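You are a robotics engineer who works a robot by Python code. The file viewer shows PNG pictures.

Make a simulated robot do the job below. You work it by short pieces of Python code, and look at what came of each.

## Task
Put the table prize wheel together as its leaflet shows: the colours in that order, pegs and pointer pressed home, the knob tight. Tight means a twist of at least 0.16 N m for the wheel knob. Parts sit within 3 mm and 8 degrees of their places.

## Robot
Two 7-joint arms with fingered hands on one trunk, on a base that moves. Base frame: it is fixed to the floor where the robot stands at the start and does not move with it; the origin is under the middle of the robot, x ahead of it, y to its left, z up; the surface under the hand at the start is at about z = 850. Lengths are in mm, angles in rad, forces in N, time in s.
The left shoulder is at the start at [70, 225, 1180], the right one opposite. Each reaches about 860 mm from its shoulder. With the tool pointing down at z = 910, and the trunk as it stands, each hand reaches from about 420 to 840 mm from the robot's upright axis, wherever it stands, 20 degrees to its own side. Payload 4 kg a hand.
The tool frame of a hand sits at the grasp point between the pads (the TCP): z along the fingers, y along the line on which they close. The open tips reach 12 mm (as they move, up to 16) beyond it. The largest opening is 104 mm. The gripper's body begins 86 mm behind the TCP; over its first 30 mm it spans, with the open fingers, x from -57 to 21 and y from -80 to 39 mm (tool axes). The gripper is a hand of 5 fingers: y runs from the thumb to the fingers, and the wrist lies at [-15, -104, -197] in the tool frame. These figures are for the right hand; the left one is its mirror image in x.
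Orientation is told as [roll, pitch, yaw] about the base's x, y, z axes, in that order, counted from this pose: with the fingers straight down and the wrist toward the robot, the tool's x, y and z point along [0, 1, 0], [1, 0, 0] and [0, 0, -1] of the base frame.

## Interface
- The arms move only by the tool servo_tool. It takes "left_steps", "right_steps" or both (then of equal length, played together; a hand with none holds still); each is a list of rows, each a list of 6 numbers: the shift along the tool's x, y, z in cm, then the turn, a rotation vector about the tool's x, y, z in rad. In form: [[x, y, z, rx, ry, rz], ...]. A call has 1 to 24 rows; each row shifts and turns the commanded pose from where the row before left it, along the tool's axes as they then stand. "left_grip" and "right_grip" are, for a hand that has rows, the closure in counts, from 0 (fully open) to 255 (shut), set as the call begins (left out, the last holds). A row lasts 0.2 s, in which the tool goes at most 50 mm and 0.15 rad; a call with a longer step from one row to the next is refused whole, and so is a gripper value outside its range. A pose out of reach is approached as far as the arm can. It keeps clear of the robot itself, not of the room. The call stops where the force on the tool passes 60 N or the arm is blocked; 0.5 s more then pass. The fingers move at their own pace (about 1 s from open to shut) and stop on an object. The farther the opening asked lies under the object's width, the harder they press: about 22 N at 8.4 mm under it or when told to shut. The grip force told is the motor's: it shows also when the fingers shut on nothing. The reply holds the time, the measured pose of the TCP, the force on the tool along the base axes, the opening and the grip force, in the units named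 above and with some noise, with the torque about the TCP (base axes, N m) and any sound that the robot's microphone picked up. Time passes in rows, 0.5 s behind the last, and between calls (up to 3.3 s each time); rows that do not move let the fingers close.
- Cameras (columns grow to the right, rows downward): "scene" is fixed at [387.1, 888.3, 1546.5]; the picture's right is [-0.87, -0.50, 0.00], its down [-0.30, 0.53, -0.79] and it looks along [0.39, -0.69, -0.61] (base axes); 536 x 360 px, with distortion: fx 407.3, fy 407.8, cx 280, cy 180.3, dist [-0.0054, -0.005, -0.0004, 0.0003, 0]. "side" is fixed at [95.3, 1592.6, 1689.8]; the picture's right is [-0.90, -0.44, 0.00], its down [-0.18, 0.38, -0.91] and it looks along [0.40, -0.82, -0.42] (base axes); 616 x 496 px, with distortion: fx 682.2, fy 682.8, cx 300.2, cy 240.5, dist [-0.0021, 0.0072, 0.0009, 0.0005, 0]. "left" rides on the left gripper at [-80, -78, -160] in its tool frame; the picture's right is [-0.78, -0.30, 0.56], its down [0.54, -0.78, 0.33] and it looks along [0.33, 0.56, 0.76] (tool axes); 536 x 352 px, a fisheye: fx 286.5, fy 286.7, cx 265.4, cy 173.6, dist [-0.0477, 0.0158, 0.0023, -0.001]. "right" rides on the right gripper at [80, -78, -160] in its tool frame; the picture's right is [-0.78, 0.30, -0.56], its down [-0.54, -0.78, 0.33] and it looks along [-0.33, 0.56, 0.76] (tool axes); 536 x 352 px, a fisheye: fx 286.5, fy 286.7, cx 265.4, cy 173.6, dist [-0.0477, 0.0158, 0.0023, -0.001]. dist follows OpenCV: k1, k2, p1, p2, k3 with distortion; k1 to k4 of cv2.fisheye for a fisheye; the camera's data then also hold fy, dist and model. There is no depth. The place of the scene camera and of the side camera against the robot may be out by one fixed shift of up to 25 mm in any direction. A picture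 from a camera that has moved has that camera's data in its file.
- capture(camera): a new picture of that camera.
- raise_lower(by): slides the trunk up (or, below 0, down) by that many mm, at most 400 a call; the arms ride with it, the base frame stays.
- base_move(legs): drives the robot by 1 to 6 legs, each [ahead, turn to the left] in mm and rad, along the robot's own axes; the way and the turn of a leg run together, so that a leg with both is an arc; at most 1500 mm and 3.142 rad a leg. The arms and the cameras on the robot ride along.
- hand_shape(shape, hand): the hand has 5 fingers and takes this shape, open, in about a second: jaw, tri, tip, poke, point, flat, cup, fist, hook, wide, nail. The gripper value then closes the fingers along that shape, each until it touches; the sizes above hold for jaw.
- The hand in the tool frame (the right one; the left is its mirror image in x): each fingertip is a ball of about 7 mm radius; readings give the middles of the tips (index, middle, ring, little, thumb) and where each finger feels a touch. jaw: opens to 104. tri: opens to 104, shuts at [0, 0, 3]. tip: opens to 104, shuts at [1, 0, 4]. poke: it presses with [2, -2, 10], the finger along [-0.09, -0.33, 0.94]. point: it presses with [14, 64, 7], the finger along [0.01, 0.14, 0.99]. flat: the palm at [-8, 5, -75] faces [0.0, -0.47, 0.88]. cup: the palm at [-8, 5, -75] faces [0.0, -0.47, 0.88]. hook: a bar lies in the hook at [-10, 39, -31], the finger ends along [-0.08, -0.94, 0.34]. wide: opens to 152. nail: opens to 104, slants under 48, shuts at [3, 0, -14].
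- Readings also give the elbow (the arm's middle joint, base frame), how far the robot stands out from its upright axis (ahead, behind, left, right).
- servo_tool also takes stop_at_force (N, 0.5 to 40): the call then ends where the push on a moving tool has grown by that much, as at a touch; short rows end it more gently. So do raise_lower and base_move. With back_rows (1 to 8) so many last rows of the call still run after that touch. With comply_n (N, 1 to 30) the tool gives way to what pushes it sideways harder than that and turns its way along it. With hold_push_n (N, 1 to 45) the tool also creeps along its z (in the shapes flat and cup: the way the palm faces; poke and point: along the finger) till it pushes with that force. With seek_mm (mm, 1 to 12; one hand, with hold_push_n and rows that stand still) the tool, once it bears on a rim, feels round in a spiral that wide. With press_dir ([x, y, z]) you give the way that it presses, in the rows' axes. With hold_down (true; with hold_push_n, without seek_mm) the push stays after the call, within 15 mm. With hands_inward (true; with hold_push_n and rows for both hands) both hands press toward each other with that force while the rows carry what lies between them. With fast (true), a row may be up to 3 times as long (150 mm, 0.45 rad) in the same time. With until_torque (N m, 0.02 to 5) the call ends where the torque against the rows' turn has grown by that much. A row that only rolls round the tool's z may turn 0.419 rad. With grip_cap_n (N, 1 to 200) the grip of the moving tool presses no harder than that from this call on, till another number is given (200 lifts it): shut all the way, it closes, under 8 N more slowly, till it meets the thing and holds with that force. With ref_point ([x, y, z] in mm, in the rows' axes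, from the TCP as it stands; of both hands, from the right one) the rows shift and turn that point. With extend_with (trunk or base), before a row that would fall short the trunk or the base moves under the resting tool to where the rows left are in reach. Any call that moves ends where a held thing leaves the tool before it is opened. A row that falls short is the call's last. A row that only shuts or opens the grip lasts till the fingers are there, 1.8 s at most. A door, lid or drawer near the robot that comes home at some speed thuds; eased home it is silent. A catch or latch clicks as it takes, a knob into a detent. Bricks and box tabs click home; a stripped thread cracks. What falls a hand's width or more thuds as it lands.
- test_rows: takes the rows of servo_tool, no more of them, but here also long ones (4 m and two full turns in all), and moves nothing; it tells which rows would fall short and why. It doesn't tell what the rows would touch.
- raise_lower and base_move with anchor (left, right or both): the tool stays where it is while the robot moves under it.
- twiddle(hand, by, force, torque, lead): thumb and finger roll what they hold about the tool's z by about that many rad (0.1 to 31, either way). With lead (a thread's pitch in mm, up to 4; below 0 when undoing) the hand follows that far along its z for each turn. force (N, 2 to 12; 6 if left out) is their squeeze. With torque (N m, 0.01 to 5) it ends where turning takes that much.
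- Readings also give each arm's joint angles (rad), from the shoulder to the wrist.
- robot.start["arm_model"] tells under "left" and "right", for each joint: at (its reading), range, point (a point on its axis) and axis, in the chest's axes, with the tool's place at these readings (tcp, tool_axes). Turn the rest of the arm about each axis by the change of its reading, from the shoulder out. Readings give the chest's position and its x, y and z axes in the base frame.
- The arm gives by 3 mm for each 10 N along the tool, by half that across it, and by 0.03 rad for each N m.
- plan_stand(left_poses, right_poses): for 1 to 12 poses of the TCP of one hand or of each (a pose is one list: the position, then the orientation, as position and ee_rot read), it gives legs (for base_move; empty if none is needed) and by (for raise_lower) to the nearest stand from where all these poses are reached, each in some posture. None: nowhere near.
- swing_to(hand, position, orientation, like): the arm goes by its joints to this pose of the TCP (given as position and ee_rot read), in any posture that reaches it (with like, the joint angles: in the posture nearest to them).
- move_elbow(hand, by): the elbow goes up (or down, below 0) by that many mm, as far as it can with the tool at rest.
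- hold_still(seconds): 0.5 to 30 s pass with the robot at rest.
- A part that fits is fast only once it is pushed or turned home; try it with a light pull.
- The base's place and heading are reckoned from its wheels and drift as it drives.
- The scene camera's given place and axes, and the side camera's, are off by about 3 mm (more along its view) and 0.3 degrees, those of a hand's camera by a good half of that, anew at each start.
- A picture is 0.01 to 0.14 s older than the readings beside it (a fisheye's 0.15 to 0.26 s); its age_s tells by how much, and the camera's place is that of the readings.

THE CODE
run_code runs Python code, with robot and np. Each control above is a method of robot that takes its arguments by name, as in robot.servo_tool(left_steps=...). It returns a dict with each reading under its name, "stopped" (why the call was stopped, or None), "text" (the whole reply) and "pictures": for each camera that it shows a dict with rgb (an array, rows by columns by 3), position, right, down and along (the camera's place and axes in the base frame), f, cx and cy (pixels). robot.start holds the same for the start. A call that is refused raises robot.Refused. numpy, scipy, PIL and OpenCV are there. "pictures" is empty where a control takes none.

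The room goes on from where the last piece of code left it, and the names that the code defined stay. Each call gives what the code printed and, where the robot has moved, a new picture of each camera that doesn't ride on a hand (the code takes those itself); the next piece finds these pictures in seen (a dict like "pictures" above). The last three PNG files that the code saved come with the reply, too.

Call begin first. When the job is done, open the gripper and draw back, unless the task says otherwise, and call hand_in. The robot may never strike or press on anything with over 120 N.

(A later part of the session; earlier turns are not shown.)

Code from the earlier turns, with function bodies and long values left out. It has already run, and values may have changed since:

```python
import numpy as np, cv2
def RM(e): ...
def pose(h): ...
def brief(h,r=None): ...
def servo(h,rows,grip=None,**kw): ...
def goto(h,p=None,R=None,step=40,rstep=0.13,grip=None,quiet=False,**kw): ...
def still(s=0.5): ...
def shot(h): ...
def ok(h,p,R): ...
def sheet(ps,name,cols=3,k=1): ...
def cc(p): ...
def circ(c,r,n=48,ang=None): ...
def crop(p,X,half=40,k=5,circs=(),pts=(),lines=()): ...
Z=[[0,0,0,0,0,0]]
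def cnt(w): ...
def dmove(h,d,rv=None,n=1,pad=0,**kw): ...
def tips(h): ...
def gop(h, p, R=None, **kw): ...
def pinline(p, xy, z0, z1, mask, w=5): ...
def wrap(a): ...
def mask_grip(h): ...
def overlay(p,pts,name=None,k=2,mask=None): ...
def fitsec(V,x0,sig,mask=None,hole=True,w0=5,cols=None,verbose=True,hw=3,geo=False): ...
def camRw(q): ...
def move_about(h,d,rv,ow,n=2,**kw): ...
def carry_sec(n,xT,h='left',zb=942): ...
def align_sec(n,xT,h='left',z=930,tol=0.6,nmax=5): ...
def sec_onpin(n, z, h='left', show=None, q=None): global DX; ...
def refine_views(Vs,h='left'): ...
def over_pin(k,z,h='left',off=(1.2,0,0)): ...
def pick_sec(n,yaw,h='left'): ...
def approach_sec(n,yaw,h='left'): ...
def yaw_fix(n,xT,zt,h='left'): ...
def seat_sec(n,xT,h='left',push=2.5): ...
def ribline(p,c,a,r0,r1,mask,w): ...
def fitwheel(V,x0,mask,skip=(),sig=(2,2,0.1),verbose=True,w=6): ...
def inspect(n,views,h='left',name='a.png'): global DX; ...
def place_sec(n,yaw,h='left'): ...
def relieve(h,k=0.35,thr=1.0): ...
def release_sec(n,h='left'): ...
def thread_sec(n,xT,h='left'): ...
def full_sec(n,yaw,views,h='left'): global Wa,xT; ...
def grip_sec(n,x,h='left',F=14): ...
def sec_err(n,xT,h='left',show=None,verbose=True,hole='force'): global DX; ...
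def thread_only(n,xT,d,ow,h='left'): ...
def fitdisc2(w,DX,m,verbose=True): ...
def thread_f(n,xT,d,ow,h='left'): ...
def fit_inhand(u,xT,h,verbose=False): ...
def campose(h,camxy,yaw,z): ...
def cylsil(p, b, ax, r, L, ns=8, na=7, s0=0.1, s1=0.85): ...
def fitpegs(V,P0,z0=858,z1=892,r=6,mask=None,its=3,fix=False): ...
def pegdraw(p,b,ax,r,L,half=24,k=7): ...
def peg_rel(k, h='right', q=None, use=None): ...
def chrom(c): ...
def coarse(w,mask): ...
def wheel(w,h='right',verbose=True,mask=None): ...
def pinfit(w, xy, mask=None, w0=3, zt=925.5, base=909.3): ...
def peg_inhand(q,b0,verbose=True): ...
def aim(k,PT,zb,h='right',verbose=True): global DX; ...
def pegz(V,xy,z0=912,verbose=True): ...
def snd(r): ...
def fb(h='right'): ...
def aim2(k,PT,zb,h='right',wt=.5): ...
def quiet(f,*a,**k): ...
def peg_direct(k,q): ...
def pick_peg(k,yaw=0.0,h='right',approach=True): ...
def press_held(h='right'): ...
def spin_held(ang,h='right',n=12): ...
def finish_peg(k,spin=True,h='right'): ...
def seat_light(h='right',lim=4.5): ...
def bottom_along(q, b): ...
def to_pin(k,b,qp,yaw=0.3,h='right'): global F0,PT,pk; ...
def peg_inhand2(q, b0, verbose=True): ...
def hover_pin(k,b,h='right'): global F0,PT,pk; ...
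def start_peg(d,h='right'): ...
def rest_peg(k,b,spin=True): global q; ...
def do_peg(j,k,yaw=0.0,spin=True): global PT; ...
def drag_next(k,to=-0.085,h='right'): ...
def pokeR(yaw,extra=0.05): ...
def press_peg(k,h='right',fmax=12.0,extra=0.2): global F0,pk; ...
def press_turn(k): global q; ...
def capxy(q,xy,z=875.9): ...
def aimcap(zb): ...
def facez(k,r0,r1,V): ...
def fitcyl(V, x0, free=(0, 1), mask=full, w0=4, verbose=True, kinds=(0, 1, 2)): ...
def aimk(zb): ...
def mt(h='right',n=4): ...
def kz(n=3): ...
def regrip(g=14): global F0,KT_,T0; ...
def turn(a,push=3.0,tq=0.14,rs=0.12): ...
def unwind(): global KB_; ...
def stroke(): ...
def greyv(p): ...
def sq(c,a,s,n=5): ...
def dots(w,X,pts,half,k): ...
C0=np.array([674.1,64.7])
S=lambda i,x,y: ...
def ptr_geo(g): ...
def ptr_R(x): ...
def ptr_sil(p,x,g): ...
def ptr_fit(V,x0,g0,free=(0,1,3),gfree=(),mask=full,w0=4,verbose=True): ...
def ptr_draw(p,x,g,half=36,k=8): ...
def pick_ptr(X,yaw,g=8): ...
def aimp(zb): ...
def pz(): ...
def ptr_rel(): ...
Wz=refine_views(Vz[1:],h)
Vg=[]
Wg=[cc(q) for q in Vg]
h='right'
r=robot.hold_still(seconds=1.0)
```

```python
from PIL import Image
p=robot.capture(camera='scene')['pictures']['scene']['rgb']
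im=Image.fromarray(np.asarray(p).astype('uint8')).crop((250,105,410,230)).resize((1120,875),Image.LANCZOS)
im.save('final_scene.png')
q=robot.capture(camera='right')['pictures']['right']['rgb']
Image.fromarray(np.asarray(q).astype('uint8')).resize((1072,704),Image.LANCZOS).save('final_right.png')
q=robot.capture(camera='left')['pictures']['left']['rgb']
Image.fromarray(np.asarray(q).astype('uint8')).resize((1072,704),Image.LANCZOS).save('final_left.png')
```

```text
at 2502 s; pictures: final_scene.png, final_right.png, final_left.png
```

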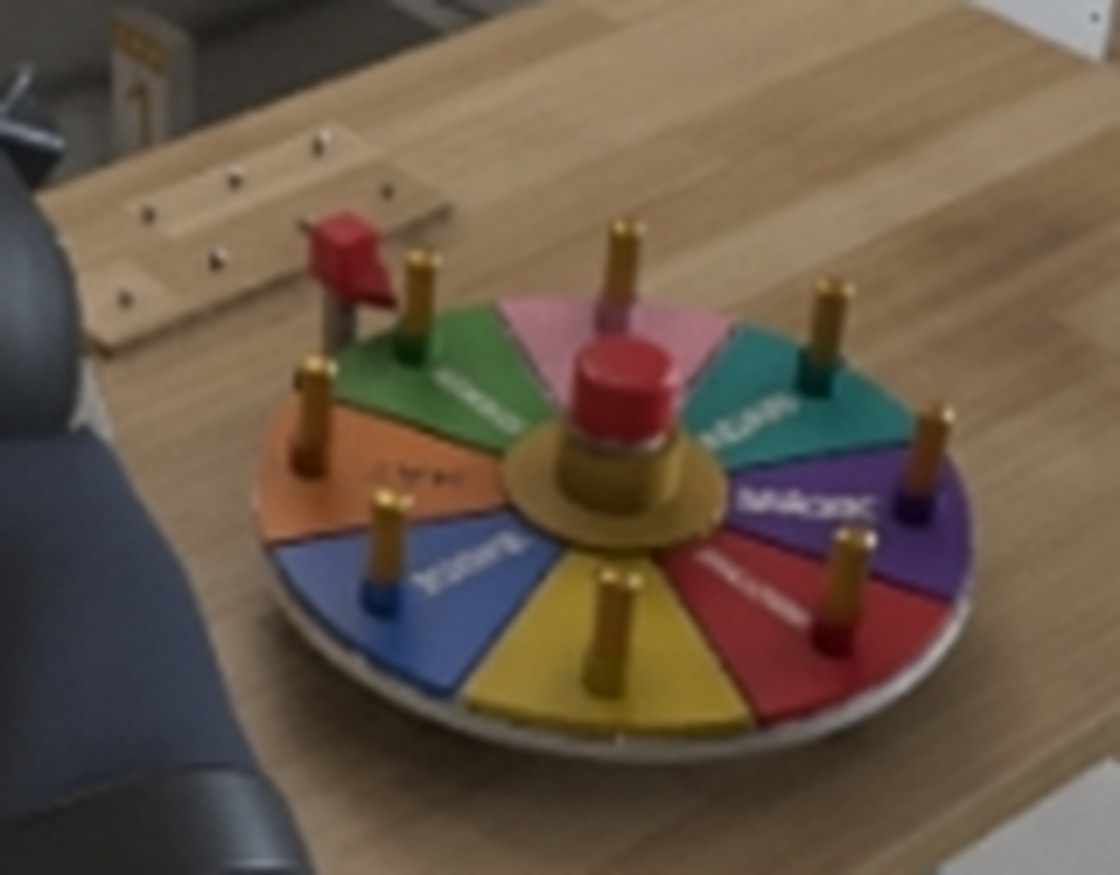

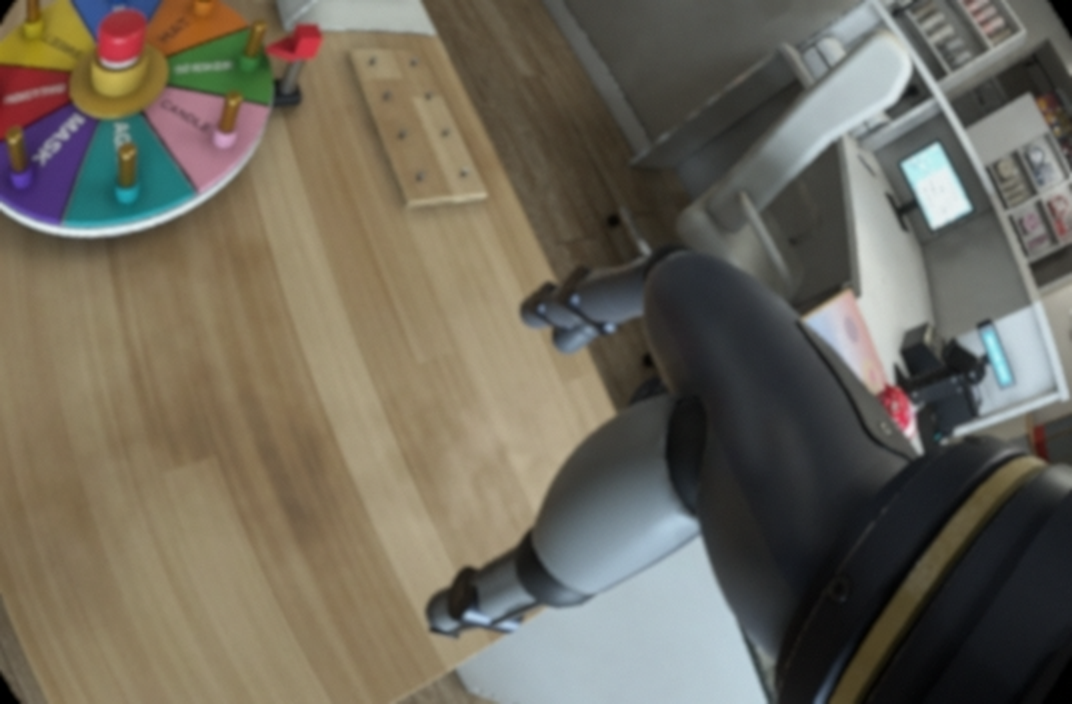

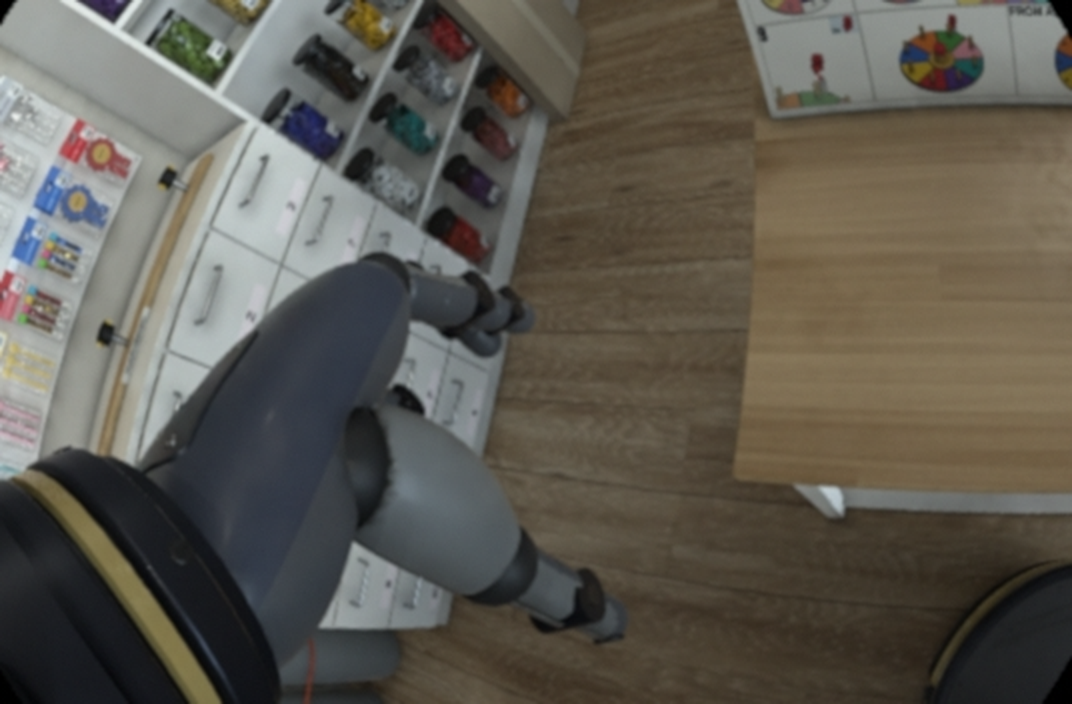

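Request:
hand_in()

```text
Handed in.
```

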